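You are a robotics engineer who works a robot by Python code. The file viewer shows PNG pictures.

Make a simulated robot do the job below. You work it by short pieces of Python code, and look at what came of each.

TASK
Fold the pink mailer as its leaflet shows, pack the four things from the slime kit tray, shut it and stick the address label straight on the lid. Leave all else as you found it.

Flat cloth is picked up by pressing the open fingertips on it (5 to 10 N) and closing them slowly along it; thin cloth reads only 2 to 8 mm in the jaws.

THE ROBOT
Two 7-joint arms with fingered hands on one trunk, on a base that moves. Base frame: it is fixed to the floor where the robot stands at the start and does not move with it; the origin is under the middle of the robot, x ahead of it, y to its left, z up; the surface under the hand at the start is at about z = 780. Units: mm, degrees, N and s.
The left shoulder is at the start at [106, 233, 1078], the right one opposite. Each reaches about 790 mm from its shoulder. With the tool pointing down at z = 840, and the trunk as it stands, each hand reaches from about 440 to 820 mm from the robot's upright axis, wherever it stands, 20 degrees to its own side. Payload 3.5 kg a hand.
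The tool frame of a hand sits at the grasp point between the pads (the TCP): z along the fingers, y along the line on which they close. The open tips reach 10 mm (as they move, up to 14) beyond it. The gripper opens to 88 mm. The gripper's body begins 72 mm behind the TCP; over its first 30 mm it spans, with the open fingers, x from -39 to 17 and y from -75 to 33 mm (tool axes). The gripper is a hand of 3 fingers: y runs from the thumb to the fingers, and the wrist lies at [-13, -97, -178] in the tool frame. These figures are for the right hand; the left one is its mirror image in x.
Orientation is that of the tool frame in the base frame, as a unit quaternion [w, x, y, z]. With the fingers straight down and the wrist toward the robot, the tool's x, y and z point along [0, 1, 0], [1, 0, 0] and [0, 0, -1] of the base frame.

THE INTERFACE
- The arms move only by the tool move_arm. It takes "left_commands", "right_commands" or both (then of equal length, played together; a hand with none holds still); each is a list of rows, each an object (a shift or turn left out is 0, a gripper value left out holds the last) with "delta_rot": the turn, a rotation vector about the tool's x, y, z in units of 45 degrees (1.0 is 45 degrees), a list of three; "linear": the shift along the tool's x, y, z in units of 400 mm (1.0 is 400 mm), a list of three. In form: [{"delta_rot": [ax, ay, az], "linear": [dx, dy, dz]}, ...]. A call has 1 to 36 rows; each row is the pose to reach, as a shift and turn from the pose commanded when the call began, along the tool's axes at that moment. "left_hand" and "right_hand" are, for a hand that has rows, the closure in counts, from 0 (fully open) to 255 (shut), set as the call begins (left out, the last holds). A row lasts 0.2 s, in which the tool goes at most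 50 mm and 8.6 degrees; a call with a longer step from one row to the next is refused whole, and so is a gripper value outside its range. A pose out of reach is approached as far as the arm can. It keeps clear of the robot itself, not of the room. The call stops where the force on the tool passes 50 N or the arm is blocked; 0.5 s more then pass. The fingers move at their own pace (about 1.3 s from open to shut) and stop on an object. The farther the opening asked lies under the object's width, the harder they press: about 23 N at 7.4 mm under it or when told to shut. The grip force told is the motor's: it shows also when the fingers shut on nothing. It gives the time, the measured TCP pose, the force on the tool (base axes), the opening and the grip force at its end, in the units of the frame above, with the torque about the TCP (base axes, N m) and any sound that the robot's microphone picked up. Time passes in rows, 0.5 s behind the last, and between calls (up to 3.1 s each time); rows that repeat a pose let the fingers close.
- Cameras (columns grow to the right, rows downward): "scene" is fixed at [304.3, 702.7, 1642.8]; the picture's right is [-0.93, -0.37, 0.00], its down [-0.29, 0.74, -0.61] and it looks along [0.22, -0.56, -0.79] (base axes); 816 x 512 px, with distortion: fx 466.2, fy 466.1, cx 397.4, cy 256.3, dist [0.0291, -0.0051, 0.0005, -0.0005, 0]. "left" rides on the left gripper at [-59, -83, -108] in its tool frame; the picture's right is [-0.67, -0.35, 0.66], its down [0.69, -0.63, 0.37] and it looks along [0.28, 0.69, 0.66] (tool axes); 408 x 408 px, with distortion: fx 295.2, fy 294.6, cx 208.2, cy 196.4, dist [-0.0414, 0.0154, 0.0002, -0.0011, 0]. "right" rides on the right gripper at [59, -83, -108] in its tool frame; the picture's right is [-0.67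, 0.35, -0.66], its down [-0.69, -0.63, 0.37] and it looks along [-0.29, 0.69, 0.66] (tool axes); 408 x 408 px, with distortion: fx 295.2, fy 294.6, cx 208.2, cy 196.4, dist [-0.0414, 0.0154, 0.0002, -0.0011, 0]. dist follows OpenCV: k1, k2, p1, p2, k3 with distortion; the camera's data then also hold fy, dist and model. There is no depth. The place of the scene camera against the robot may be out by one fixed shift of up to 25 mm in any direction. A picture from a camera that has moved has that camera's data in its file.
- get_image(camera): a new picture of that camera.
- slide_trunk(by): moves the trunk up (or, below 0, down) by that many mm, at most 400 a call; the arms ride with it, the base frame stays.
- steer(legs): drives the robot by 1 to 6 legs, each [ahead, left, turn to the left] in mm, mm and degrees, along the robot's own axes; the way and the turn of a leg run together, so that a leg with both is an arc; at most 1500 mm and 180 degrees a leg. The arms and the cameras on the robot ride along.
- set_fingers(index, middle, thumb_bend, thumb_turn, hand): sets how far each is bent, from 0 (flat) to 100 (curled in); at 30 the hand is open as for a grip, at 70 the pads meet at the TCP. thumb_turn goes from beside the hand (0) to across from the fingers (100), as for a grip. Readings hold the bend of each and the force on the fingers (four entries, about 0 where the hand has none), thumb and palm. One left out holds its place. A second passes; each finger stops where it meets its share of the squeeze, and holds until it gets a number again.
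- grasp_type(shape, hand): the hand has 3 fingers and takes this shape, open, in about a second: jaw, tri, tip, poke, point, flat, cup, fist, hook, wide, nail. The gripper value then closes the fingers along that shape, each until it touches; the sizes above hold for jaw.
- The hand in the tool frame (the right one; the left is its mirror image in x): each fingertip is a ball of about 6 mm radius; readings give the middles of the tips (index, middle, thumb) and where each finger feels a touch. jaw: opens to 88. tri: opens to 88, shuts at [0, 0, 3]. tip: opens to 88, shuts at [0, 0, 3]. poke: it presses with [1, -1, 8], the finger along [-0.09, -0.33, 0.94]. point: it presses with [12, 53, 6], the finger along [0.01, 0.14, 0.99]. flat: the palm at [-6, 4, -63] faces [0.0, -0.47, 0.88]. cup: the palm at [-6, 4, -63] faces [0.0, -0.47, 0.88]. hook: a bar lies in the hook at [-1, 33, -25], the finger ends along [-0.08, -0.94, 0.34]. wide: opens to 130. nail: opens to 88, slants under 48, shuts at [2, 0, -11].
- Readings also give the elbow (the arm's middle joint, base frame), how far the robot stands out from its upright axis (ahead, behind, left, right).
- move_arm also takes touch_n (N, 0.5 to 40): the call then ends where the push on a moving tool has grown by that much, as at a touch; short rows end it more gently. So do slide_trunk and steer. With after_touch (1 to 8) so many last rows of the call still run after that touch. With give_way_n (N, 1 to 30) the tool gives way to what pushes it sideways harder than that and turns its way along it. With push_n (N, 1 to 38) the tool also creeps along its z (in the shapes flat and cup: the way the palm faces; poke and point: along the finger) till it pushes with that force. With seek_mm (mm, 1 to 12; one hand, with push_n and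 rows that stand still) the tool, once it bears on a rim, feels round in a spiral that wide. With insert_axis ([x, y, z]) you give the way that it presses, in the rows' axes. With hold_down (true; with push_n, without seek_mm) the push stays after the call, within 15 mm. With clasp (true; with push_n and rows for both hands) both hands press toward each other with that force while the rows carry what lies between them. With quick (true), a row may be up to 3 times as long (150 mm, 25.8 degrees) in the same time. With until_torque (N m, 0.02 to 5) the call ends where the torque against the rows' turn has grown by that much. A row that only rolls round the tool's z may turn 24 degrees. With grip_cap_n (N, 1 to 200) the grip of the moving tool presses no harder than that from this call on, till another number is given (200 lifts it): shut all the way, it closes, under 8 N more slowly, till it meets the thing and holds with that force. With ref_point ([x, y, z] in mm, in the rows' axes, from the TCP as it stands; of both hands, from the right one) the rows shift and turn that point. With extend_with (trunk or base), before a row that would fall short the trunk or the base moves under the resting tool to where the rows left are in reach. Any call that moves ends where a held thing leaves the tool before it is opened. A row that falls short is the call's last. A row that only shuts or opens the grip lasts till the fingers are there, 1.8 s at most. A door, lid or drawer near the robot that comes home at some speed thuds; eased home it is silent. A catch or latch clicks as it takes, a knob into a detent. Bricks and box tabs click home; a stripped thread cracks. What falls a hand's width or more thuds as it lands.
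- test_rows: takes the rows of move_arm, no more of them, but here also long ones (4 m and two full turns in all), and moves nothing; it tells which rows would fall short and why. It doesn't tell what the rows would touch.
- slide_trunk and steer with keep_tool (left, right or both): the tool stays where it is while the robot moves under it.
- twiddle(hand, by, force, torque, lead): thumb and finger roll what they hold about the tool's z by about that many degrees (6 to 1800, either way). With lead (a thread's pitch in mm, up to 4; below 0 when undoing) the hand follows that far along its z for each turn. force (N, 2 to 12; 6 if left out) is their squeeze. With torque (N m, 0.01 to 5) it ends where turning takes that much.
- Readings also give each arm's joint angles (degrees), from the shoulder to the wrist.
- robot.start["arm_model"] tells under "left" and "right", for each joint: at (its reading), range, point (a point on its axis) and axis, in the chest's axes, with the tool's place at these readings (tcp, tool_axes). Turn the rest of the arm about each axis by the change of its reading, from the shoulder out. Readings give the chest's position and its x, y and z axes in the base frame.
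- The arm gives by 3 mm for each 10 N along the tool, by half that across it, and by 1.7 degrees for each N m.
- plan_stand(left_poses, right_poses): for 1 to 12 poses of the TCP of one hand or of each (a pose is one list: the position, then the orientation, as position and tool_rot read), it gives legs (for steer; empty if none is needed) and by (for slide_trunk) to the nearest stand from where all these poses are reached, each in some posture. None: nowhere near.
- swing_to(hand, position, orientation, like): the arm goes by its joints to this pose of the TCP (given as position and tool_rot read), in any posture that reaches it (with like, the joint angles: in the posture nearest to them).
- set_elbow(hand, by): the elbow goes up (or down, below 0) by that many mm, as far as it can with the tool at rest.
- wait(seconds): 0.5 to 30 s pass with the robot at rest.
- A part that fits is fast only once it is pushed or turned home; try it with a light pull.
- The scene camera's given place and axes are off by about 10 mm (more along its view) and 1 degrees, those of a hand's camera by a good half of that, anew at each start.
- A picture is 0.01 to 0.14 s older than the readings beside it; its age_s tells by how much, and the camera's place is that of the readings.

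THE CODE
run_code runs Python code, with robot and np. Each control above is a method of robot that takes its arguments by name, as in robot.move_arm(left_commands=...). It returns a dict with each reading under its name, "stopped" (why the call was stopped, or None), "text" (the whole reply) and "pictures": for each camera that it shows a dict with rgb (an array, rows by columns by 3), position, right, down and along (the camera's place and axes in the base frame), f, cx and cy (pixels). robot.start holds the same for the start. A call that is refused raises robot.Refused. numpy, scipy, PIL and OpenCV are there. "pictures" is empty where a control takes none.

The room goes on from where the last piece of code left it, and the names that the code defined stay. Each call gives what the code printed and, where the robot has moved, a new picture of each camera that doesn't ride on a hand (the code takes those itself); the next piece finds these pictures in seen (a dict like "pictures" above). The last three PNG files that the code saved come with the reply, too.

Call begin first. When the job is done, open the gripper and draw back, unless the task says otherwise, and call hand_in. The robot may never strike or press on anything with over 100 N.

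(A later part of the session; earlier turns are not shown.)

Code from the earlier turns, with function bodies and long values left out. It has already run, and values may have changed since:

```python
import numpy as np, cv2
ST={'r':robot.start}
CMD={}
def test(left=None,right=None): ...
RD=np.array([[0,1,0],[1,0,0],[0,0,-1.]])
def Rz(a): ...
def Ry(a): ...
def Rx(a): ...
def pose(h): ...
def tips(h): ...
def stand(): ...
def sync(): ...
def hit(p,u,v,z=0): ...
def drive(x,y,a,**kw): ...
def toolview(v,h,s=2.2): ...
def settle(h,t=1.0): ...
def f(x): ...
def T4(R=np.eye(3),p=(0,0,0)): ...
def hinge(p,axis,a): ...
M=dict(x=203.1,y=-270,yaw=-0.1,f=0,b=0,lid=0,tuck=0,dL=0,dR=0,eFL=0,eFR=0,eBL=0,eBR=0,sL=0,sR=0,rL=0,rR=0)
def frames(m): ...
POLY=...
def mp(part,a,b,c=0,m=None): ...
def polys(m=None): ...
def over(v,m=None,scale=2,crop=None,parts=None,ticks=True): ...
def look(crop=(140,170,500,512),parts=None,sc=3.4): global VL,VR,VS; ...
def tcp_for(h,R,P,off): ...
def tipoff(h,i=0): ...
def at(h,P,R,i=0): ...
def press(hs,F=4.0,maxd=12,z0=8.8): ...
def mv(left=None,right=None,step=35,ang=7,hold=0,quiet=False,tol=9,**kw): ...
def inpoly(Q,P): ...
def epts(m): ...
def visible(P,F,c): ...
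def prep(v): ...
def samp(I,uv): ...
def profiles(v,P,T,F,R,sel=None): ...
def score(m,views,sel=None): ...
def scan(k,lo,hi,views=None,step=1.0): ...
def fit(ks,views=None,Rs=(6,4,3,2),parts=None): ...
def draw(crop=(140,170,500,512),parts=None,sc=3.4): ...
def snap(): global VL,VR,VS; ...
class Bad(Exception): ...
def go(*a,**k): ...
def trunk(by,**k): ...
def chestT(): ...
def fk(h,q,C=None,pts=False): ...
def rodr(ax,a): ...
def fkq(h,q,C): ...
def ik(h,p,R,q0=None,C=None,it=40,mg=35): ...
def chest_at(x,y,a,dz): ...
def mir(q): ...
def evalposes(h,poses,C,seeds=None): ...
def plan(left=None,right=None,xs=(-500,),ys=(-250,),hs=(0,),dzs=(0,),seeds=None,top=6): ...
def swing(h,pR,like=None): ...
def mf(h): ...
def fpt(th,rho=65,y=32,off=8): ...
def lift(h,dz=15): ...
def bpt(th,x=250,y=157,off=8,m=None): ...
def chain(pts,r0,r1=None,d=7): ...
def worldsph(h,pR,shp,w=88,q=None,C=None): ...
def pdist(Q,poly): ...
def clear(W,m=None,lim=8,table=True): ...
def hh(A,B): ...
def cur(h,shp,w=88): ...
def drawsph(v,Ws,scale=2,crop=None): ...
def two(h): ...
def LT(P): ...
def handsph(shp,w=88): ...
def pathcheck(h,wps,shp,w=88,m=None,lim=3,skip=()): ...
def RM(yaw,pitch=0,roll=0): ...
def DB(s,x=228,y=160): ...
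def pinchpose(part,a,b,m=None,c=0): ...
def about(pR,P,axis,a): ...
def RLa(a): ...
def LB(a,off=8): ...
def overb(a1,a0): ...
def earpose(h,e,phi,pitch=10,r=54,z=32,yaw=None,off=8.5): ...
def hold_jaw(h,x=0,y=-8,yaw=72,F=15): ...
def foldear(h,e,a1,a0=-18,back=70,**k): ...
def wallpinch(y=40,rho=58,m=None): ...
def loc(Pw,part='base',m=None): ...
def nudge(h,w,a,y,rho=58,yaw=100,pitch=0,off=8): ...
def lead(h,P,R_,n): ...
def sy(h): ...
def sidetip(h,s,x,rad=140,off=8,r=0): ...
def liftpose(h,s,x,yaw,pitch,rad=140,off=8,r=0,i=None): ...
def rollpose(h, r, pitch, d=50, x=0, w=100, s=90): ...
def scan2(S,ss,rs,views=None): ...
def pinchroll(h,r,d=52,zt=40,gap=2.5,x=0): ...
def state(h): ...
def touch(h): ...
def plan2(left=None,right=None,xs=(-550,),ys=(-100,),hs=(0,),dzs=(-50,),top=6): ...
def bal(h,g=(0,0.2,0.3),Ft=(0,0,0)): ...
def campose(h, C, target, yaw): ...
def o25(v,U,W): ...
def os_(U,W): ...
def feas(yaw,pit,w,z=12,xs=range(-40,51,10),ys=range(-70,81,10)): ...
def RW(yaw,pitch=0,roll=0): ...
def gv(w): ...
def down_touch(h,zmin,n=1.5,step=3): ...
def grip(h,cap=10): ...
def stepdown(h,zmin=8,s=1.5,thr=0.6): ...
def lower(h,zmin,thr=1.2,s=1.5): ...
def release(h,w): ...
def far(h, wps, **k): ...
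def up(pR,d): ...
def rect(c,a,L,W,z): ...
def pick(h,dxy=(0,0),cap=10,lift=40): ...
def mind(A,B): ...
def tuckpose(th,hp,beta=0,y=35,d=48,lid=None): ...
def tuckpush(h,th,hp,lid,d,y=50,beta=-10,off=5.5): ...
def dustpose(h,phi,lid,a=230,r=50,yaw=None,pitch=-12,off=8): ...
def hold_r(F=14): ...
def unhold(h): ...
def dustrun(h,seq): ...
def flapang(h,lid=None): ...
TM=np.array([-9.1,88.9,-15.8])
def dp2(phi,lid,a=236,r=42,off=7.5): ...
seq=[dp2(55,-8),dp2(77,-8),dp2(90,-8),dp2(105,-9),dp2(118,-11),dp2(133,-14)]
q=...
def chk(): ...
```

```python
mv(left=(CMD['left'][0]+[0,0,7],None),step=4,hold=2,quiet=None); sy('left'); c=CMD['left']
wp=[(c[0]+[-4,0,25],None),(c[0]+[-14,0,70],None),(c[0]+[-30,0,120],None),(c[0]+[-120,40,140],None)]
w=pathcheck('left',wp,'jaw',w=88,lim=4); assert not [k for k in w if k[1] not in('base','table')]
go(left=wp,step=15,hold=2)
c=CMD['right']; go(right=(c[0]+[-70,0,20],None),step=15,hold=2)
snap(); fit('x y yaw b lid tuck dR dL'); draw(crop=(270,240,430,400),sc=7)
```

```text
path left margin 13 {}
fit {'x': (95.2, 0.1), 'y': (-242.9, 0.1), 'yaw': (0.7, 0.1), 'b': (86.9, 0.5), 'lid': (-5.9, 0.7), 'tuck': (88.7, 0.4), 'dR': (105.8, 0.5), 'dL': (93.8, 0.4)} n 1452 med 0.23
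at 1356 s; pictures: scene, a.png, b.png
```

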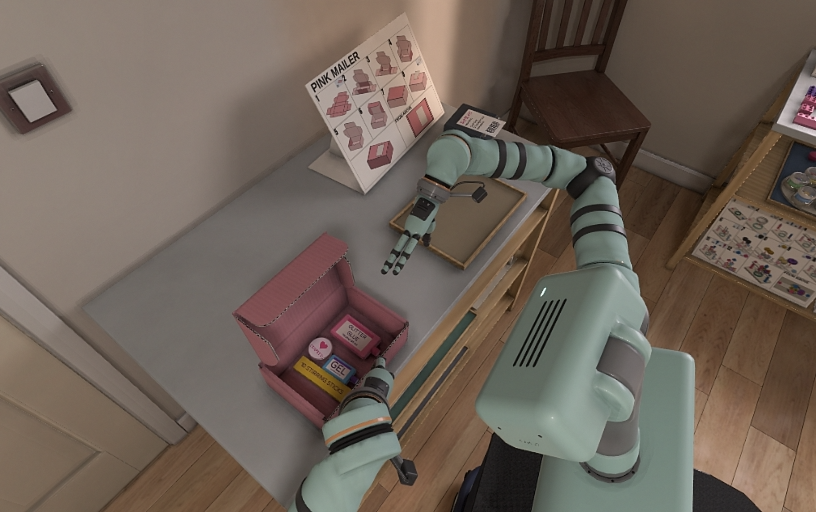

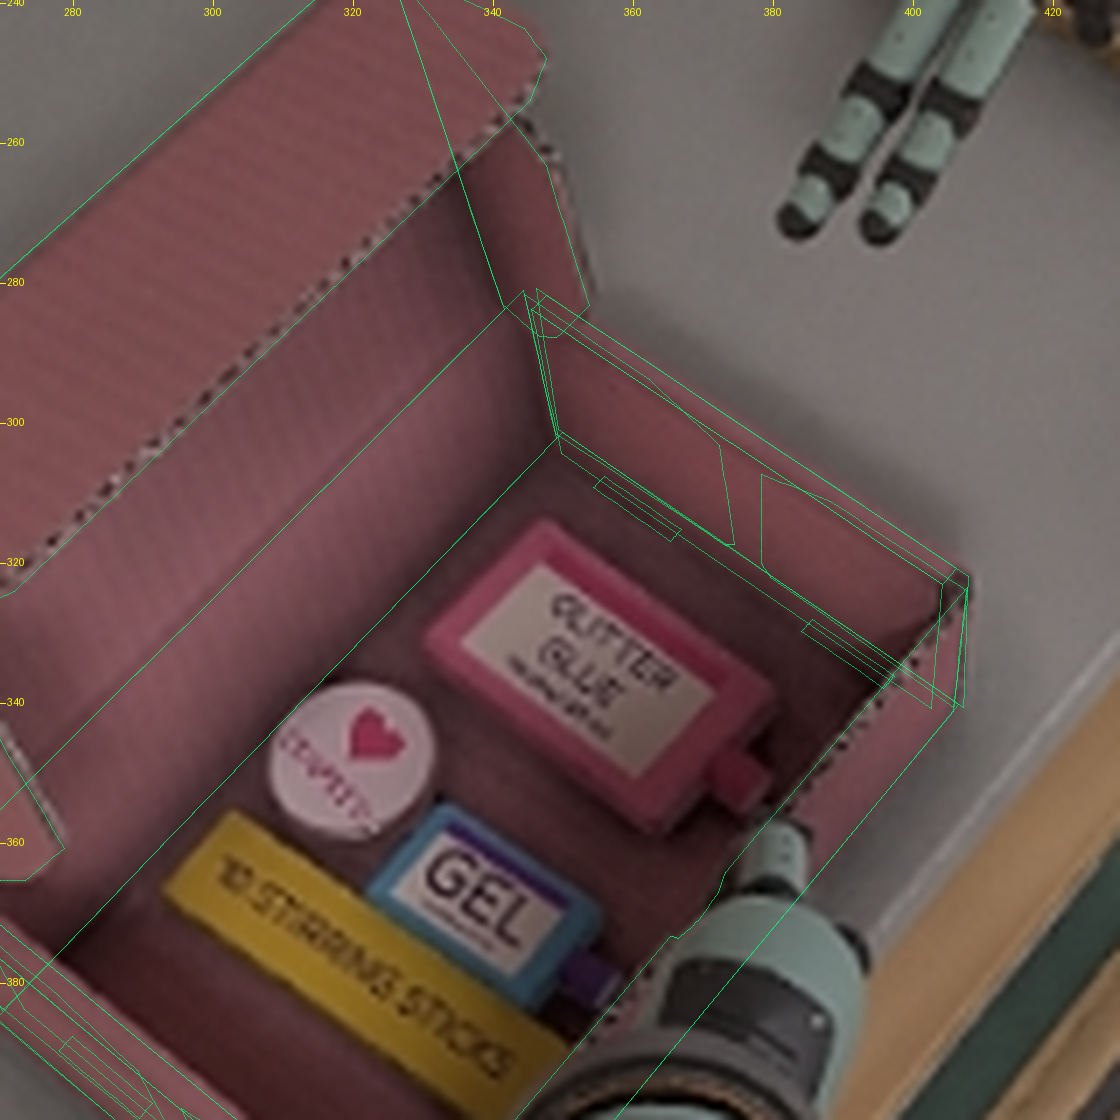

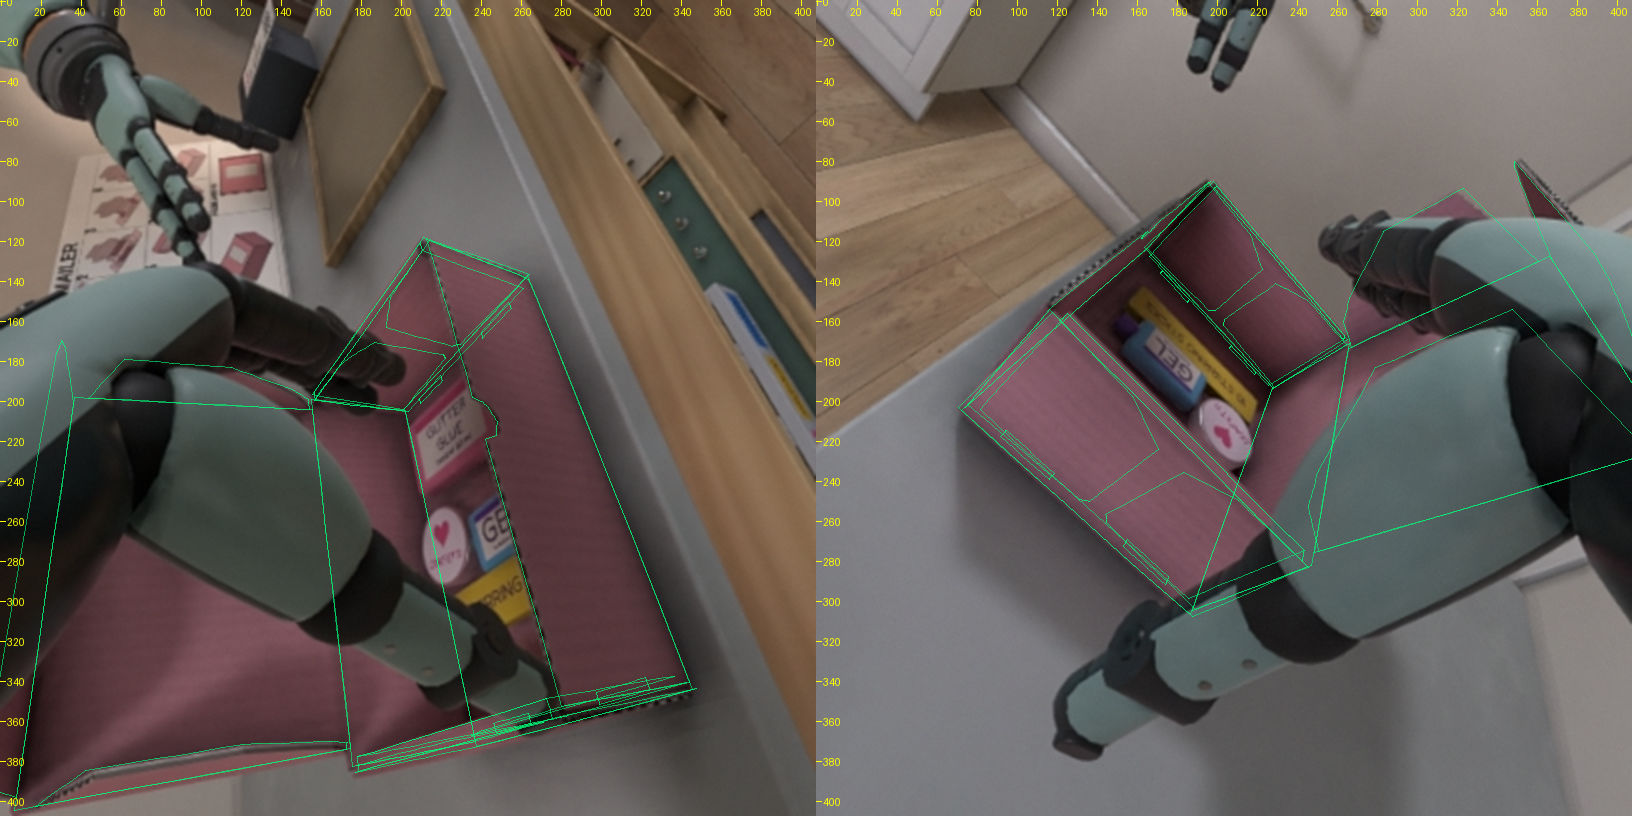

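```python
for nm,uv in dict(glueBR=(347.5,313.6),glueFR=(380.6,338.3),glueFL=(363,358.5),glueBL=(330,330.5),gluecap=(379.5,350.5),gluecap2=(375.5,355.5),gelcap=(358,379.5),gelcap2=(355.5,384)).items():
    print(nm,[np.round(loc(hit(VS,*uv,z)),1).tolist() for z in (12,20,28)])
print(M)
print(POLY)
```

```text
glueBR [[56.3, -88.6, 10.2], [52.6, -85.5, 18.2], [49.0, -82.4, 26.2]]
glueFR [[-35.8, -85.9, 10.2], [-38.5, -82.8, 18.2], [-41.3, -79.7, 26.2]]
glueFL [[-35.7, -30.0, 10.2], [-38.5, -27.4, 18.2], [-41.3, -24.9, 26.2]]
glueBL [[58.6, -36.4, 10.2], [54.9, -33.8, 18.2], [51.3, -31.1, 26.2]]
gluecap [[-51.0, -63.3, 10.2], [-53.6, -60.5, 18.2], [-56.2, -57.6, 26.2]]
gluecap2 [[-51.4, -50.0, 10.2], [-54.0, -47.3, 18.2], [-56.7, -44.5, 26.2]]
gelcap [[-56.1, 9.2, 10.2], [-58.6, 11.4, 18.2], [-61.2, 13.6, 26.2]]
gelcap2 [[-58.1, 19.0, 10.2], [-60.6, 21.1, 18.2], [-63.2, 23.2, 26.2]]
{'x': 95.2, 'y': -242.9, 'yaw': 0.7, 'f': 87.5, 'b': 86.9, 'lid': -5.9, 'tuck': 88.7, 'dL': 93.8, 'dR': 105.8, 'eFL': 90, 'eFR': 90, 'eBL': 90, 'eBR': 90, 'sL': 90, 'sR': 90.0, 'rL': 180, 'rR': 180}
{'base': [(-77.3, 119.0), (77.3, 119.0), (77.3, -119.0), (-77.3, -119.0)], 'f': [(-77.3, 116.2), (-155.4, 116.2), (-155.4, 11), (-148, 8), (-144.5, 0), (-148, -8), (-155.4, -11), (-155.4, -116.2), (-77.3, -116.2)], 'b': [(77.3, 116.2), (155.6, 116.2), (155.6, -116.2), (77.3, -116.2)], 'lid': [(155.6, 107.7), (306.5, 107.7), (306.5, -107.7), (155.6, -107.7)], 'tuck': [(306.5, 103), (362, 103), (374, 98), (380.4, 85), (380.4, -85), (374, -98), (362, -103), (306.5, -103)], 'dL': [(158, 107.7), (164, 130), (177, 145), (221, 177.7), (277, 177.7), (299, 107.7)], 'eBL': [(80, 116.2), (153.5, 116.2), (150, 164), (138, 188.8), (84, 188.8), (80, 185)], 'eFL': [(-80, 116.2), (-153.5, 116.2), (-150, 164), (-138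, 188.8), (-84, 188.8), (-80, 185)], 'sL': [(-79, 119.0), (-79, 197.3), (79, 197.3), (79, 119.0)], 'tL': [(-75, 197.3), (-75, 203.8), (75, 203.8), (75, 197.3)], 'rL': [(-75, 203.8), (-72, 280.8), (72, 280.8), (75, 203.8)], 'dR': [(158, -107.7), (164, -130), (177, -145), (221, -177.7), (277, -177.7), (299, -107.7)], 'eBR': [(80, -116.2), (153.5, -116.2), (150, -164), (138, -188.8), (84, -188.8), (80, -185)], 'eFR': [(-80, -116.2), (-153.5, -116.2), (-150, -164), (-138, -188.8), (-84, -188.8), (-80, -185)], 'sR': [(-79, -119.0), (-79, -197.3), (79, -197.3), (79, -119.0)], 'tR': [(-75, -197.3), (-75, -203.8), (75, -203.8), (75, -197.3)], 'rR': [(-75, -203.8), (-72, -280.8), (72, -280.8), (75, -203.8)]}
at 1356 s; pictures: none, as the robot has not moved
```

```python
def nud(phi,yaw=-65,pitch=-40,lean=12,a=238,r=56):
    m={**M,'dR':phi}; R_=Rz(M['yaw'])@Ry(-lean)@Rz(yaw)@Ry(pitch)@RD
    T=np.array([[-5,49,2],[9,50,3]])@R_.T; n=frames(m)['dR'][:3,2]; t=T[np.argmin(T@n)]
    return (mp('dR',a,-(107.7+r),7.5,m)-t,R_),m
for yaw,pitch,lean in [(-65,-40,12),(-55,-40,12),(-65,-30,20),(-50,-45,0),(-70,-30,25)]:
    out=[]
    for phi in (125,96):
        P,m=nud(phi,yaw,pitch,lean); q,e,mg=ik('left',*P); m['dR']=min(phi,105.8)
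        out.append((round(mg-e),sorted(clear(worldsph('left',P,'jaw',88,q),m,25),key=lambda c:c[2])[:4]))
    print(yaw,pitch,lean,np.round(loc(P[0])),out)
print(np.round(loc(CMD['left'][0])),np.round(loc(CMD['right'][0])))
```

```text
-65 -40 12 [ 35. -57. 136.] [(34, [('flange', 'dL', -6), ('wrist', 'dL', 10), ('idx', 'dR', 17), ('mid', 'lid', 22)]), (34, [('idx', 'dR', -1), ('mid', 'dR', 6), ('flange', 'dL', 22), ('wrist', 'dL', 24)])]
-55 -40 12 [ 29. -60. 135.] [(33, [('idx', 'dR', 17), ('flange', 'dL', 21), ('mid', 'lid', 23)]), (33, [('idx', 'dR', -1), ('mid', 'dR', 8)])]
-65 -30 20 [ 35. -53. 142.] [(34, [('flange', 'dL', 6), ('idx', 'dR', 17), ('palm', 'tuck', 19), ('flange', 'tuck', 19)]), (33, [('idx', 'dR', -1), ('mid', 'dR', 6), ('palm', 'tuck', 21)])]
-50 -45 0 [ 21. -64. 135.] [(33, [('idx', 'dR', 18), ('mid', 'lid', 23)]), (33, [('idx', 'dR', -1), ('mid', 'dR', 9)])]
-70 -30 25 [ 41. -52. 143.] [(34, [('flange', 'dL', -3), ('wrist', 'dL', 12), ('flange', 'tuck', 13), ('idx', 'dR', 17)]), (33, [('idx', 'dR', -1), ('mid', 'dR', 5), ('palm', 'tuck', 21), ('flange', 'tuck', 21)])]
[-132.   68.  153.] [ -20. -213.  150.]
at 1356 s; pictures: none, as the robot has not moved
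```

```python
c=CMD['right']; go(right=(c[0]+[0,-50,10],None),step=15,hold=1)
P1,_=nud(124,-50,-45,0,a=242,r=52); P2,_=nud(105,-50,-45,0,a=242,r=52); P3,_=nud(96,-50,-45,0,a=242,r=52)
wp=[(P1[0]+[-130,30,25],P1[1]),(P1[0]+[-70,0,8],P1[1])]
w=pathcheck('left',wp+[P1],'jaw',lim=8); assert not w
far('left',wp); go(left=P1,step=12,hold=2); state('left')
print([np.round(loc(t,'dR'),1).tolist() for t in tips('left')[:2]])
go(left=[P2,P3],step=3,hold=3); state('left'); print([np.round(loc(t,'lid'),1).tolist() for t in tips('left')[:2]])
go(left=[P1],step=4,hold=2)
M['dR']=97; snap(); scan('dR',80,115); fit('lid tuck dR'); fit('x y yaw lid tuck dR dL'); draw(crop=(170,150,530,492))
```

```text
path left margin 10 {}
far err [-0.6  1.   2.7] -> [ 1.1 -0.9 -1.2]
  tips [[57.8, -71.1, 171.4], [69.2, -63.7, 171.1], [16.3, -13.8, 102.3]] ff [0.0, 0.0, 0.1, 0.0, 0.1, 0.0] F [0.3 0.2 0.1] w 87.6 []
[[243.9, -154.2, 24.9], [245.5, -145.4, 35.1]]
  tips [[43.3, -93.9, 173.8], [54.7, -86.5, 173.5], [1.9, -36.6, 104.7]] ff [0.1, 0.0, 0.0, 0.0, 0.0, 0.1] F [ 0.2  0.3 -0.1] w 87.6 []
[[244.0, -93.9, 52.7], [245.6, -86.5, 41.4]]
scan dR [(94.0, 18.8), (115.0, 6.1)]
fit {'lid': (-5.6, 0.1), 'tuck': (88.3, 0.2), 'dR': (95.1, 0.4)} n 1083 med 0.24
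fit {'x': (95.3, 0.2), 'y': (-243.6, 0.2), 'yaw': (0.9, 0.1), 'lid': (-5.6, 0.1), 'tuck': (88.0, 0.2), 'dR': (95.3, 0.4), 'dL': (91.9, 0.4)} n 1090 med 0.19
at 1367 s; pictures: scene, a.png, b.png
```

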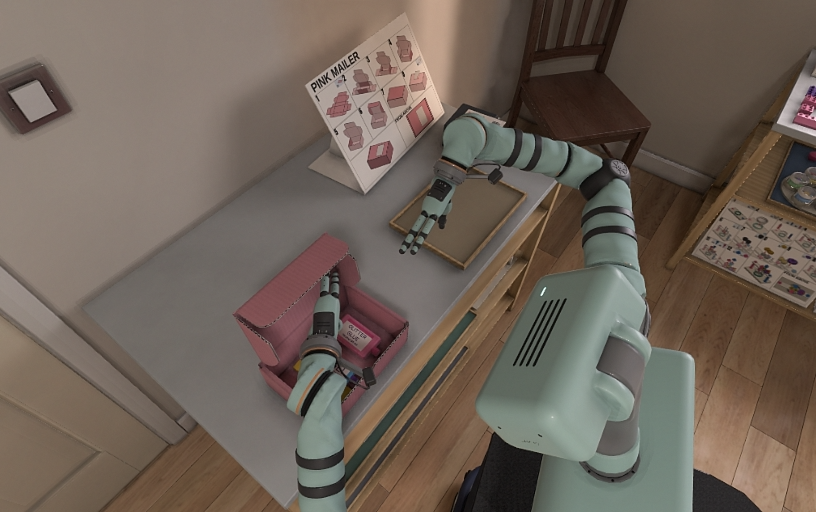

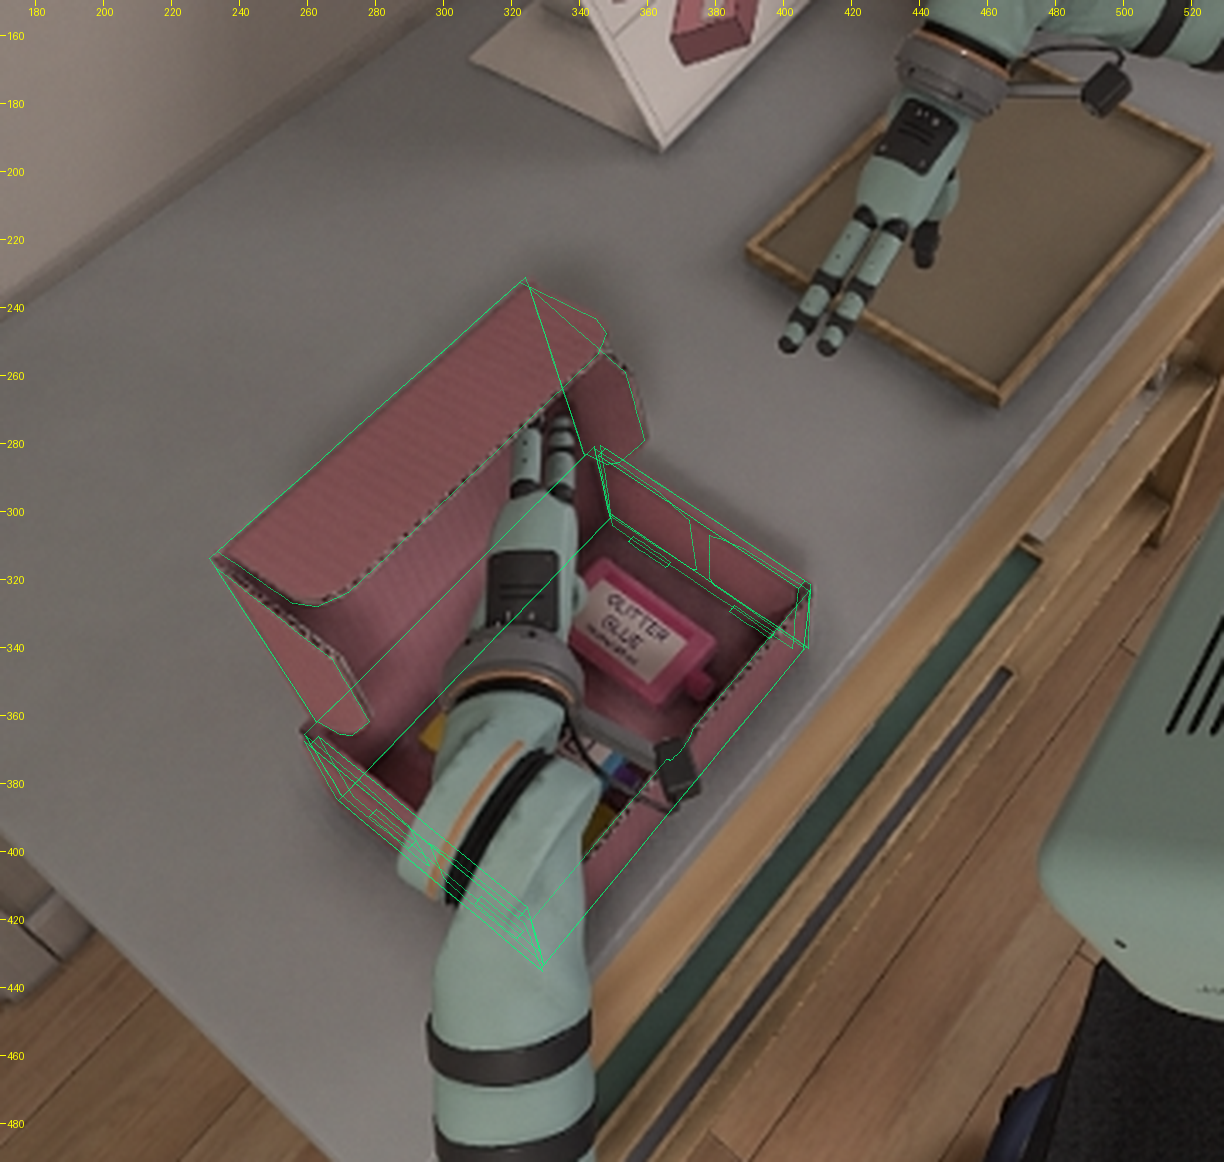

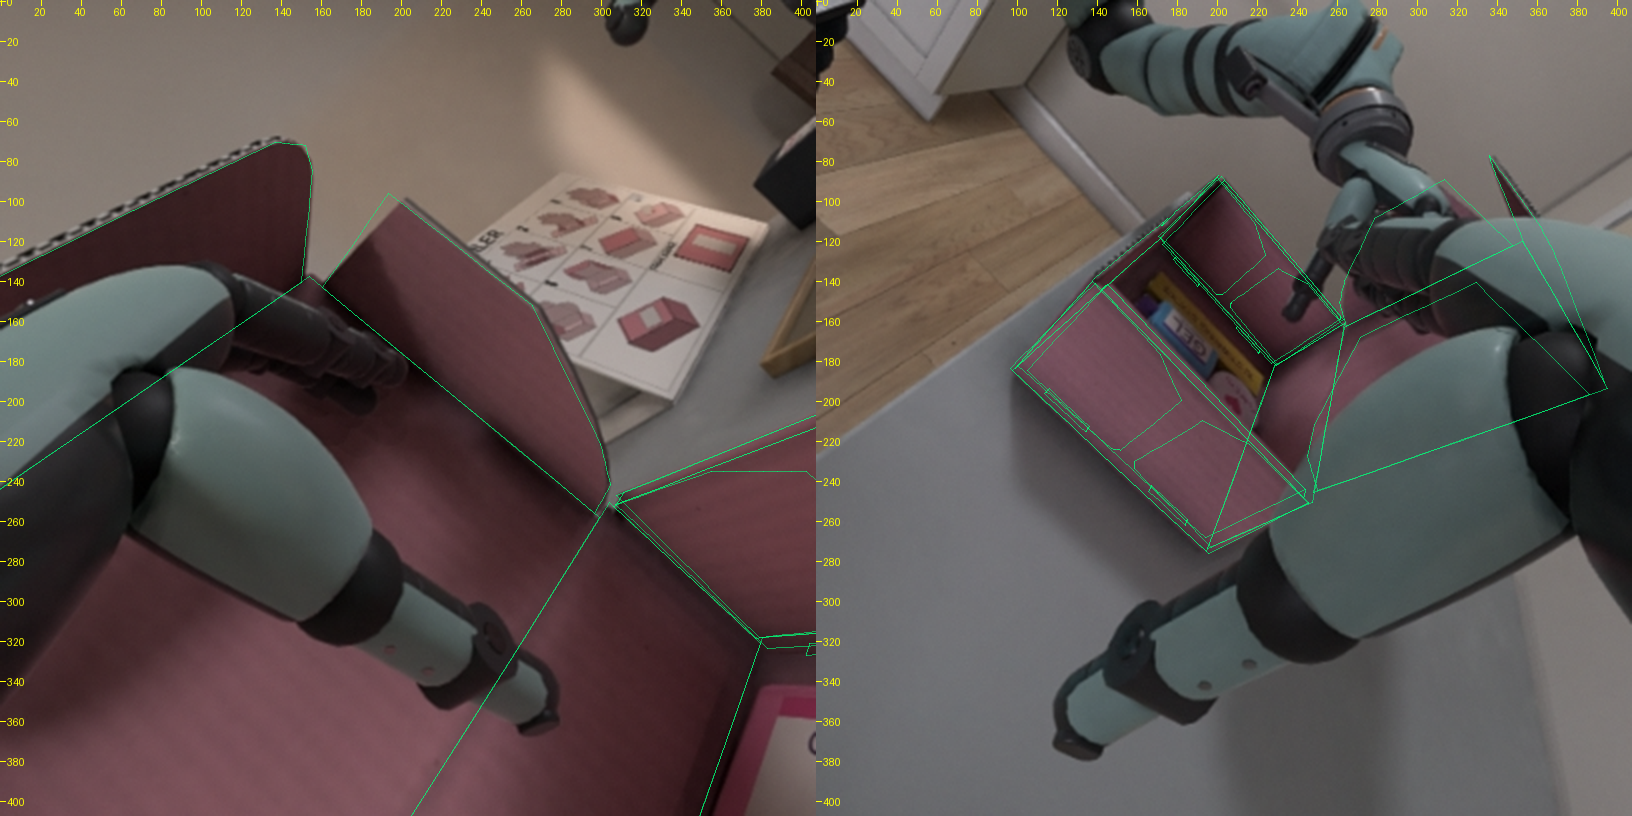

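```python
c=CMD['left']; go(left=[(c[0]+[-70,-8,5],None),(c[0]+[-130,20,25],None)],step=15,hold=1)
def cage(lid,th,y=0,a=35,d=48,TF=None,TT=None,off=7.5):
    m={**M,'lid':lid,'tuck':th}
    Pf=mp('lid',306.5-a,y,-off,m); Pt=mp('tuck',306.5+d,y,-off,m); v=Pf-Pt; D=np.linalg.norm(v)
    if TF is None: TF=np.array([0,D/2,5.]); TT=np.array([0,-D/2,5.])
    vl=Rz(-M['yaw'])@v; ang=np.degrees(np.arctan2(-vl[2],vl[0])); t=TF-TT; ang-=np.degrees(np.arctan2(t[2],t[1]))
    R_=RM(0,ang)
    return (Pf-R_@np.r_[0,TF[1:]],R_),m,D,ang
for l in (-6,20,45,62,68): 
    P,m,D,ang=cage(l,105); print(l,np.round(loc(P[0])),round(D,1),round(ang,1))
Lp=[cage(l,105)[0] for l in (-6,10,25,45,62,70)]+[(mp('base',-90,0,90),RM(0,-30))]
def backpose(y=3,lean=22,gap=0,z=6.3):
    R_=Rz(M['yaw'])@Ry(lean)@Rz(87)@RD
    T=np.array([[5,49,2],[-9,50,3],[0,-50,1]])@R_.T
    return (mp('base',77.3+1.5+6+gap,y,z-1.8)-T[0],R_),T
Rp=[backpose(z=100,gap=30)[0],backpose()[0]]; print(backpose()[1])
print(stand())
o=plan2(Lp,Rp,xs=(-452,-500),ys=(-296,-350,-420),hs=(15,0,-10),dzs=(-50,0,60),top=14)
print([ (x[0],x[1]) for x in o if x[1][:3]==(-452,-296,15)])
```

```text
-6 [ 85.   0. 215.] 63.3 37.2
20 [ 25.   0. 202.] 63.3 11.2
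45 [-22.   0. 167.] 63.3 -13.8
62 [-44.   0. 133.] 63.3 -30.8
68 [-49.   0. 119.] 63.3 -36.8
[[ -3.8  49.1  -0.9]
 [  8.9  49.6  -7.1]
 [ -2.  -50.    0.1]]
[-451.8 -296.4   15.1]
-18 (-452, -296, 0, -50) {'left': (0, [123, 20, -57, 20, 134, -141, 83], [42, 2, -38, 142, 16, -136, 80]), 'right': (-18, [111, 20, -69, 19, -87, 109, 89], [103, 16, -79, 19, -76, 101, 87])}
-31 (-452, -350, 15, 60) {'left': (-31, [102, 4, -35, 24, 89, -117, 61], [53, 29, -67, 121, 18, -101, 106]), 'right': (-30, [90, 20, -66, 8, -87, 101, 83], [82, 17, -73, 8, -76, 92, 82])}
-32 (-452, -350, 0, -50) {'left': (-32, [119, 32, -64, 36, 143, -140, 86], [41, 15, -32, 144, 30, -140, 86]), 'right': (-24, [111, 16, -67, 22, -86, 102, 97], [104, 13, -76, 22, -76, 94, 95])}
-34 (-452, -296, 0, 0) {'left': (-5, [114, 15, -48, 15, 116, -131, 73], [45, 22, -50, 136, 25, -133, 105]), 'right': (-34, [102, 17, -68, 18, -86, 103, 88], [95, 14, -76, 18, -77, 95, 86])}
-37 (-452, -420, 15, 60) {'left': (-26, [101, 10, -35, 24, 89, -119, 55], [38, 34, -51, 125, 14, -87, 86]), 'right': (-37, [90, 19, -64, 17, -87, 91, 96], [82, 15, -69, 17, -78, 82, 94])}
-39 (-452, -296, 15, 60) {'left': (-39, [103, 0, -36, 24, 88, -114, 65], [69, 23, -81, 115, 29, -112, 127]), 'right': (-23, [89, 24, -68, 5, -88, 107, 76], [81, 20, -74, 5, -77, 98, 74])}
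-40 (-452, -350, 0, 0) {'left': (0, [110, 27, -60, 32, 130, -132, 77], [58, 46, -61, 144, 43, -135, 130]), 'right': (-40, [102, 14, -66, 21, -86, 97, 96], [95, 11, -74, 21, -77, 88, 94])}
-50 (-452, -420, 0, 0) {'left': (-38, [107, 38, -60, 40, 133, -134, 76], [45, 61, -49, 144, 34, -114, 116]), 'right': (-50, [102, 10, -66, 25, -83, 84, 107], [96, 7, -77, 25, -72, 76, 104])}
-56 (-452, -296, -10, 0) {'left': (-2, [105, 43, -61, 53, 137, -134, 94], [29, 19, -39, 144, 13, -130, 91]), 'right': (-56, [104, 10, -67, 24, -83, 92, 95], [97, 7, -77, 24, -73, 85, 93])}
-57 (-500, -420, 15, 0) {'left': (-57, [111, 12, -31, 22, 86, -122, 56], [51, 32, -44, 126, 27, -97, 84]), 'right': (-52, [101, 20, -68, 10, -83, 94, 94], [94, 17, -78, 10, -69, 87, 92])}
-64 (-500, -350, 15, 0) {'left': (-64, [112, 7, -31, 23, 85, -120, 61], [59, 24, -53, 121, 27, -107, 95]), 'right': (-44, [101, 24, -67, 6, -89, 107, 83], [93, 21, -74, 6, -78, 99, 81])}
-72 (-500, -296, 15, 0) {'left': (-72, [113, 3, -31, 23, 84, -118, 65], [71, 20, -64, 115, 33, -114, 111]), 'right': (-38, [100, 27, -69, 3, -90, 114, 75], [91, 24, -76, 3, -79, 105, 74])}
-76 (-500, -420, 0, -50) {'left': (-21, [117, 28, -25, 17, 96, -142, 66], [55, 61, -38, 144, 50, -118, 113]), 'right': (-76, [111, 13, -63, 23, -87, 92, 104], [104, 9, -71, 23, -77, 84, 102])}
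-78 (-452, -420, 0, 60) {'left': (6, [96, 26, -43, 26, 108, -128, 62], [30, 52, -48, 137, 14, -96, 104]), 'right': (-78, [92, 7, -64, 23, -86, 82, 102], [85, 4, -71, 23, -77, 73, 100])}
[(np.float64(-39.2734390588744), (-452, -296, 15, 60)), (np.float64(-739.5354574613707), (-452, -296, 15, -50)), (np.float64(-769.0592733374862), (-452, -296, 15, 0))]
at 1370 s; pictures: scene
```

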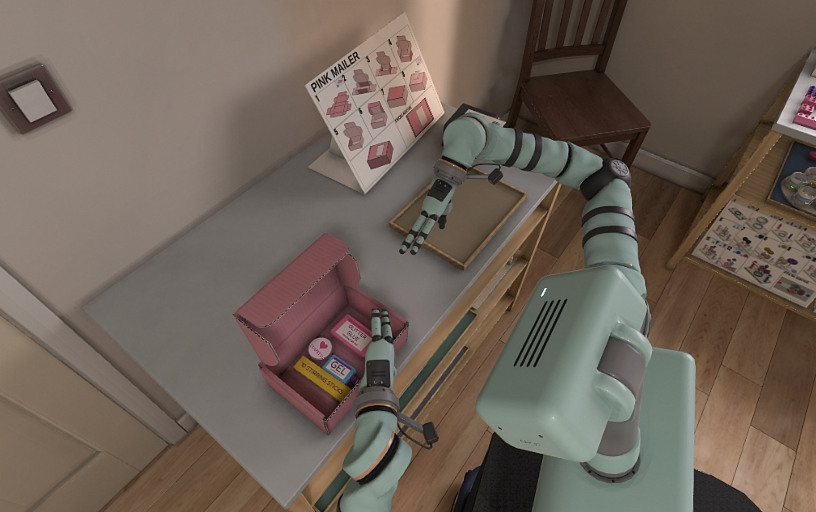

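```python
from scipy.optimize import brentq
def cage(lid,th,y=-20,a=35,D=68,beta=0,TF=None,TT=None,off=7.5):
    m={**M,'lid':lid,'tuck':th}
    Pf=mp('lid',306.5-a,y,-off,m)
    d=brentq(lambda d:np.linalg.norm(Pf-mp('tuck',306.5+d,y,-off,m))-D,10,90)
    v=Pf-mp('tuck',306.5+d,y,-off,m)
    if TF is None: TF=np.array([0,D/2,5.]); TT=np.array([0,-D/2,5.])
    vl=Rz(-M['yaw'])@v; ang=np.degrees(np.arctan2(-vl[2],vl[0])); t=TF-TT
    R_=RM(0,ang)@Ry(beta)@Rx(-np.degrees(np.arctan2(t[2],t[1])))
    return (Pf-R_@np.r_[0,TF[1:]],R_),m,d,ang
for b in (0,25,-25):
    P=cage(30,105,beta=b)[0]; print(b,np.round(loc(P[0]+P[1]@[13,-97,-178])))
def A_of(l): return np.interp(l,[-6,55],[16,42])
for l in (-6,20,45,62,68): print(l,np.round(cage(l,105,a=A_of(l))[2:],1))
Rp=[backpose(y=-10,lean=10,z=60,gap=15)[0],backpose(y=-10,lean=10)[0]]
for b in (0,25,-25):
    Lp=[(mp('base',-20,20,260),RM(-30,0))]+[cage(l,105,a=A_of(l),beta=b)[0] for l in (-6,10,25,45,62,68)]+[(mp('base',-85,-20,80),cage(68,105,a=42,beta=b)[0][1])]
    print('beta',b); o=plan2(Lp,Rp,xs=(-430,-460),ys=(-200,-280,-360),hs=(25,12,0),dzs=(-50,0),top=4)
```

```text
0 [-103.   -7.  362.]
25 [-102.  -86.  351.]
-25 [-102.   69.  340.]
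-6 [60.2 15.6]
20 [57.7 -0.3]
45 [ 52.7 -14.5]
62 [ 49.7 -26.6]
68 [ 49.7 -32.6]
beta 0
21 (-430, -280, 12, 0) {'left': (21, [94, 27, -36, 100, 103, -122, 79], [67, 16, -72, 123, 36, -135, 128]), 'right': (44, [78, 47, -51, 64, -99, 89, 107], [72, 46, -51, 66, -100, 83, 108])}
16 (-430, -280, 12, -50) {'left': (16, [106, 30, -35, 98, 113, -126, 85], [60, 4, -58, 128, 28, -141, 107]), 'right': (53, [84, 53, -49, 73, -100, 93, 113], [77, 53, -48, 77, -101, 87, 115])}
15 (-460, -360, 12, 0) {'left': (15, [90, 36, -33, 97, 105, -116, 65], [69, 34, -71, 129, 33, -119, 122]), 'right': (17, [90, 29, -55, 37, -100, 90, 99], [83, 29, -55, 41, -100, 84, 102])}
12 (-430, -280, 0, 0) {'left': (12, [88, 43, -32, 112, 111, -127, 90], [42, 14, -56, 132, 12, -131, 102]), 'right': (14, [93, 23, -59, 34, -98, 94, 92], [86, 23, -58, 40, -99, 88, 94])}
beta 25
-1 (-430, -200, 0, -50) {'left': (-1, [108, 35, -39, 103, 116, -130, 99], [154, -2, -113, 106, 120, -116, 172]), 'right': (36, [92, 41, -55, 56, -100, 101, 96], [85, 42, -54, 62, -100, 94, 99])}
-5 (-430, -200, 0, 0) {'left': (-5, [94, 30, -37, 104, 106, -130, 95], [144, -9, -118, 100, 114, -114, 172]), 'right': (23, [88, 34, -57, 43, -99, 98, 88], [81, 34, -57, 47, -99, 92, 90])}
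-5 (-460, -360, 12, -50) {'left': (-5, [101, 39, -32, 96, 114, -122, 71], [141, 17, -115, 123, 97, -124, 172]), 'right': (32, [94, 38, -54, 52, -101, 93, 109], [87, 38, -53, 58, -102, 87, 112])}
-6 (-430, -280, 12, -50) {'left': (-6, [106, 30, -35, 98, 113, -126, 85], [150, 2, -110, 113, 108, -120, 172]), 'right': (53, [84, 53, -49, 73, -100, 93, 113], [77, 53, -48, 77, -101, 87, 115])}
beta -25
24 (-430, -200, 12, 0) {'left': (24, [98, 13, -37, 91, 96, -124, 82], [74, 17, -79, 119, 20, -103, 135]), 'right': (47, [73, 56, -48, 67, -98, 94, 99], [67, 55, -48, 69, -98, 88, 100])}
19 (-460, -280, 12, 0) {'left': (19, [95, 24, -35, 92, 99, -119, 71], [53, 25, -59, 125, 13, -83, 104]), 'right': (29, [83, 42, -53, 49, -99, 93, 98], [77, 41, -52, 53, -99, 87, 99])}
18 (-430, -200, 12, -50) {'left': (18, [110, 15, -35, 89, 106, -129, 88], [83, 17, -74, 126, 33, -115, 138]), 'right': (55, [78, 63, -45, 75, -98, 97, 105], [70, 62, -44, 79, -98, 91, 106])}
18 (-430, -360, 25, 0) {'left': (18, [97, 22, -37, 89, 102, -112, 59], [56, 30, -60, 126, 16, -69, 96]), 'right': (50, [70, 58, -46, 76, -99, 82, 121], [64, 56, -46, 78, -100, 76, 122])}
at 1370 s; pictures: none, as the robot has not moved
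```

```python
trunk(50); drive(-430,-280,12)
print(np.round(chest_at(-430,-280,12,0),2)); print(np.round(chestT(),2))
print(np.round(loc(pose('left')[0])),np.round(loc(pose('right')[0])))
r=mv(left=CMD['left'],right=CMD['right'],hold=8,left_hand=gv(56),right_hand=0,quiet=None); settle('left',1.0); settle('right',0.5)
TF=tipoff('left',0); TT=tipoff('left',2); print(TF,tipoff('left',1),TT,np.linalg.norm((TF-TT)[1:]))
```

```text
trunk [-146.0, 308.0] [-402.3 -284.6  283.1] [0.9677, -0.017, -0.2517] None
stand [-431.8 -279.1   11.9] None
[[   0.9   -0.2    0.2 -385. ]
 [   0.2    1.     0.1 -270.4]
 [  -0.2    0.     1.   286.7]
 [   0.     0.     0.     1. ]]
[[   0.9   -0.2    0.2 -380.2]
 [   0.2    1.     0.1 -272.2]
 [  -0.2    0.     1.   282. ]
 [   0.     0.     0.     1. ]]
[-70. -27. 213.] [ -13. -273.  207.]
left jaw [45.0, 45.0, 44.0, 99.0] [[-4.3, 33.5, 3.6], [9.1, 33.5, 2.9], [-0.2, -34.0, 3.2]] 56.5
right jaw [32.0, 30.0, 35.0, 97.0] [[5.1, 47.0, 2.3], [-8.8, 51.2, 3.0], [0.4, -50.3, 0.7]] 82.2
[-4.3 33.5  3.6] [ 9.1 33.5  2.9] [ -0.2 -34.    3.2] 67.50118517478045
at 1381 s; pictures: scene
```

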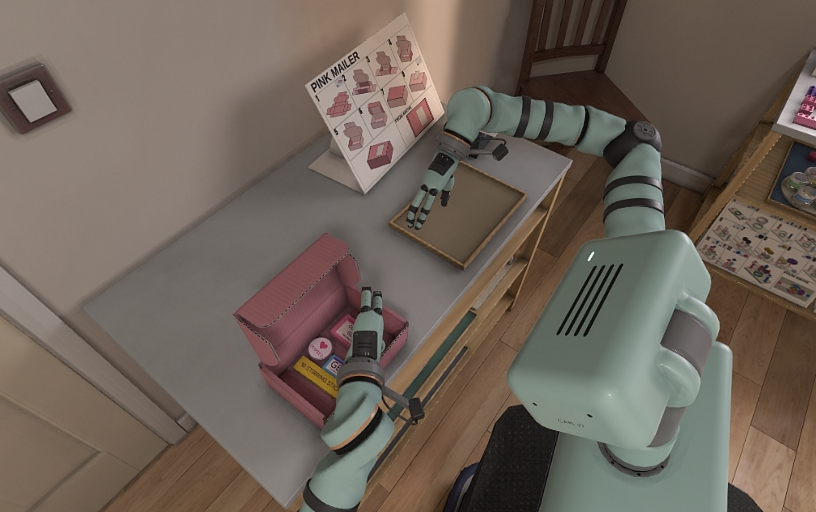

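```python
snap(); fit('x y yaw lid tuck dR dL')
PB=backpose(y=-55,lean=10,z=35,gap=25)[0]
wp=[(mp('base',100,-240,150),PB[1]),(PB[0]+[5,-50,35],PB[1]),PB]
w=pathcheck('right',wp,'jaw',lim=12); assert not w
far('right',wp[:2]); go(right=wp[2:],step=15,hold=2); state('right')
TF=np.array([0,33.5,3.3]); TT=np.array([0,-34,3.2]); DD=67.5
def cg(l,th,a=None,**k): return cage(l,th,a=A_of(l) if a is None else a,D=DD,TF=TF,TT=TT,**k)[0]
C0=cg(M['lid'],88,a=14); print(cage(M['lid'],88,a=14,D=DD)[2:])
wp=[(mp('base',-60,-10,270),RM(-35,-20)),(C0[0]+[-20,0,75],RM(-10,5)),(C0[0]+[10,0,40],C0[1])]
w=pathcheck('left',wp,'jaw',w=56,lim=12); assert not w
far('left',wp); state('left'); print(ST['r']['left_joint angles'])
snap(); draw(crop=(170,150,530,492))
```

```text
fit {'x': (95.1, 0.2), 'y': (-243.4, 0.1), 'yaw': (0.9, 0.1), 'lid': (-5.8, 0.1), 'tuck': (87.9, 0.4), 'dR': (96.7, 0.6), 'dL': (92.2, 0.5)} n 1160 med 0.29
path right margin 46 {}
far err [ 1.9 -0.5 -0.5] -> [-0.8 -1.7 -0.2]
  tips [[111.3, -56.2, 32.4], [125.1, -52.8, 29.2], [110.7, -153.6, 34.1]] ff [0.1, 0.0, 0.0, 0.0, 0.1, 0.1] F [ 0.1 -0.1 -0.3] w 82.2 []
(56.09053211538566, np.float64(29.23150406019332))
path left margin -10 {}
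  ! left off target by 18.6 mm 10.9 deg
t 1388.8 stopped: None ["left hand out of reach, approached as far as the arm can: row 14 (row 14: the arm would meet the robot's body; short by 8.0 mm and 4.0 degrees)", "left joints allow a turn about the tool's z of: [30.0, 0.0]"]
  left [ 176.5 -262.5  288. ] F [-0.2  0.  -0.4] w 56.7 ff [0.0, 0.0, 0.0, 0.0, 0.1, 0.0] j [125, 6, -50, 27, 111, -119, 72]
Traceback (most recent call last):
  File "code205", line 12, in <module>
    far('left',wp); state('left'); print(ST['r']['left_joint angles'])
    ~~~^^^^^^^^^^^
  File "code140", line 10, in far
    r=mv(**{h:wps},hold=2,tol=30,quiet=None,**k); assert not r['bad']
                                                         ^^^^^^^^^^^^
AssertionError
at 1389 s; pictures: scene
```

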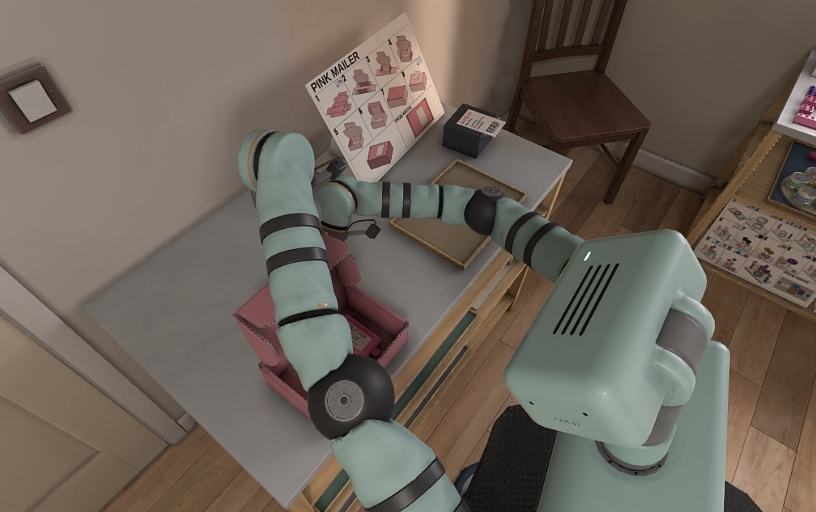

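```python
sync()
print(np.round(loc(pose('left')[0]))); state('left')
for b in (0,-15,-30):
    for th,a,up_ in ((88,14,15),(92,12,12),(96,10,10)):
        P=cg(-6,th,a=a,beta=b); P=(P[0]+[5,0,up_],P[1]); q,e,mg=ik('left',*P); print(b,th,a,np.round(cage(-6,th,a=a,D=DD)[2:]),round(mg),round(e),np.round(q))
```

```text
[ 81. -20. 286.]
  tips [[111.2, -26.9, 271.9], [112.4, -13.5, 272.5], [47.1, -17.5, 295.2]] ff [0.0, 0.0, 0.0, 0.0, 0.1, 0.0] F [-0.2  0.  -0.4] w 56.7 []
0 88 14 [56. 29.] 0 22 [ 128.   -4.  -39.    2.   97. -116.   61.]
0 92 12 [57. 24.] 7 6 [ 126.   -2.  -52.    9.  109. -114.   64.]
0 96 10 [59. 19.] 31 0 [ 118.    8.  -54.   36.  108. -115.   78.]
-15 88 14 [56. 29.] 10 3 [ 123.    3.  -53.   12.  121. -113.   70.]
-15 92 12 [57. 24.] 35 0 [ 114.   12.  -48.   38.  113. -113.   83.]
-15 96 10 [59. 19.] 39 0 [ 111.   16.  -49.   50.  108. -109.   87.]
-30 88 14 [56. 29.] 39 0 [ 109.   16.  -44.   42.  117. -108.   89.]
-30 92 12 [57. 24.] 42 0 [ 106.   19.  -44.   53.  112. -103.   91.]
-30 96 10 [59. 19.] 45 0 [103.  22. -45.  62. 106. -99.  92.]
at 1389 s; pictures: none, as the robot has not moved
```

```python
BETA=-18
def cg(l,th,a=None,**k): return cage(l,th,a=A_of(l) if a is None else a,D=DD,TF=TF,TT=TT,beta=BETA,**k)[0]
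C0=cg(M['lid'],90,a=13)
wp=[(C0[0]+[0,0,45],cg(M['lid'],98,a=10)[1]),(C0[0]+[6,0,22],C0[1])]
w=pathcheck('left',wp,'jaw',w=56,lim=5); test(left=wp)
far('left',wp,step=20); print(ST['r']['left_joint angles'])
go(left=(C0[0]+[5,0,4],C0[1]),step=6,hold=2); state('left')
def cagest():
    T=tips('left'); print('fing on lid',[np.round(loc(t,'lid'),1).tolist() for t in T[:2]],'thumb on tuck',np.round(loc(T[2],'tuck')-[306.5,0,0],1).tolist())
snap(); cagest(); draw(crop=(170,150,530,492))
```

```text
path left margin 29 {('mid', 'lid'): 5, ('mid', 'tuck'): 5}
every row is in reach
left fingertips at the last pose, as now bent (base frame): [[636.0, 326.0, 1019.0], [638.0, 339.0, 1014.0], [577.0, 347.0, 1047.0]]
far err [ 3.  -1.3  0.6] -> [-0.3  0.7  0.8]
[116.3, 10.7, -46.2, 33.2, 115.2, -114.1, 82.8]
  tips [[116.7, -26.6, 219.4], [115.2, -13.6, 216.3], [54.8, -21.6, 249.3]] ff [0.1, 0.0, 0.0, 0.1, 0.1, 0.1] F [-0.5 -0.3  0. ] w 56.7 []
fing on lid [[300.6, -26.6, -12.9], [297.3, -13.6, -11.9]] thumb on tuck [53.3, -21.6, -12.1]
at 1393 s; pictures: scene, a.png, b.png
```

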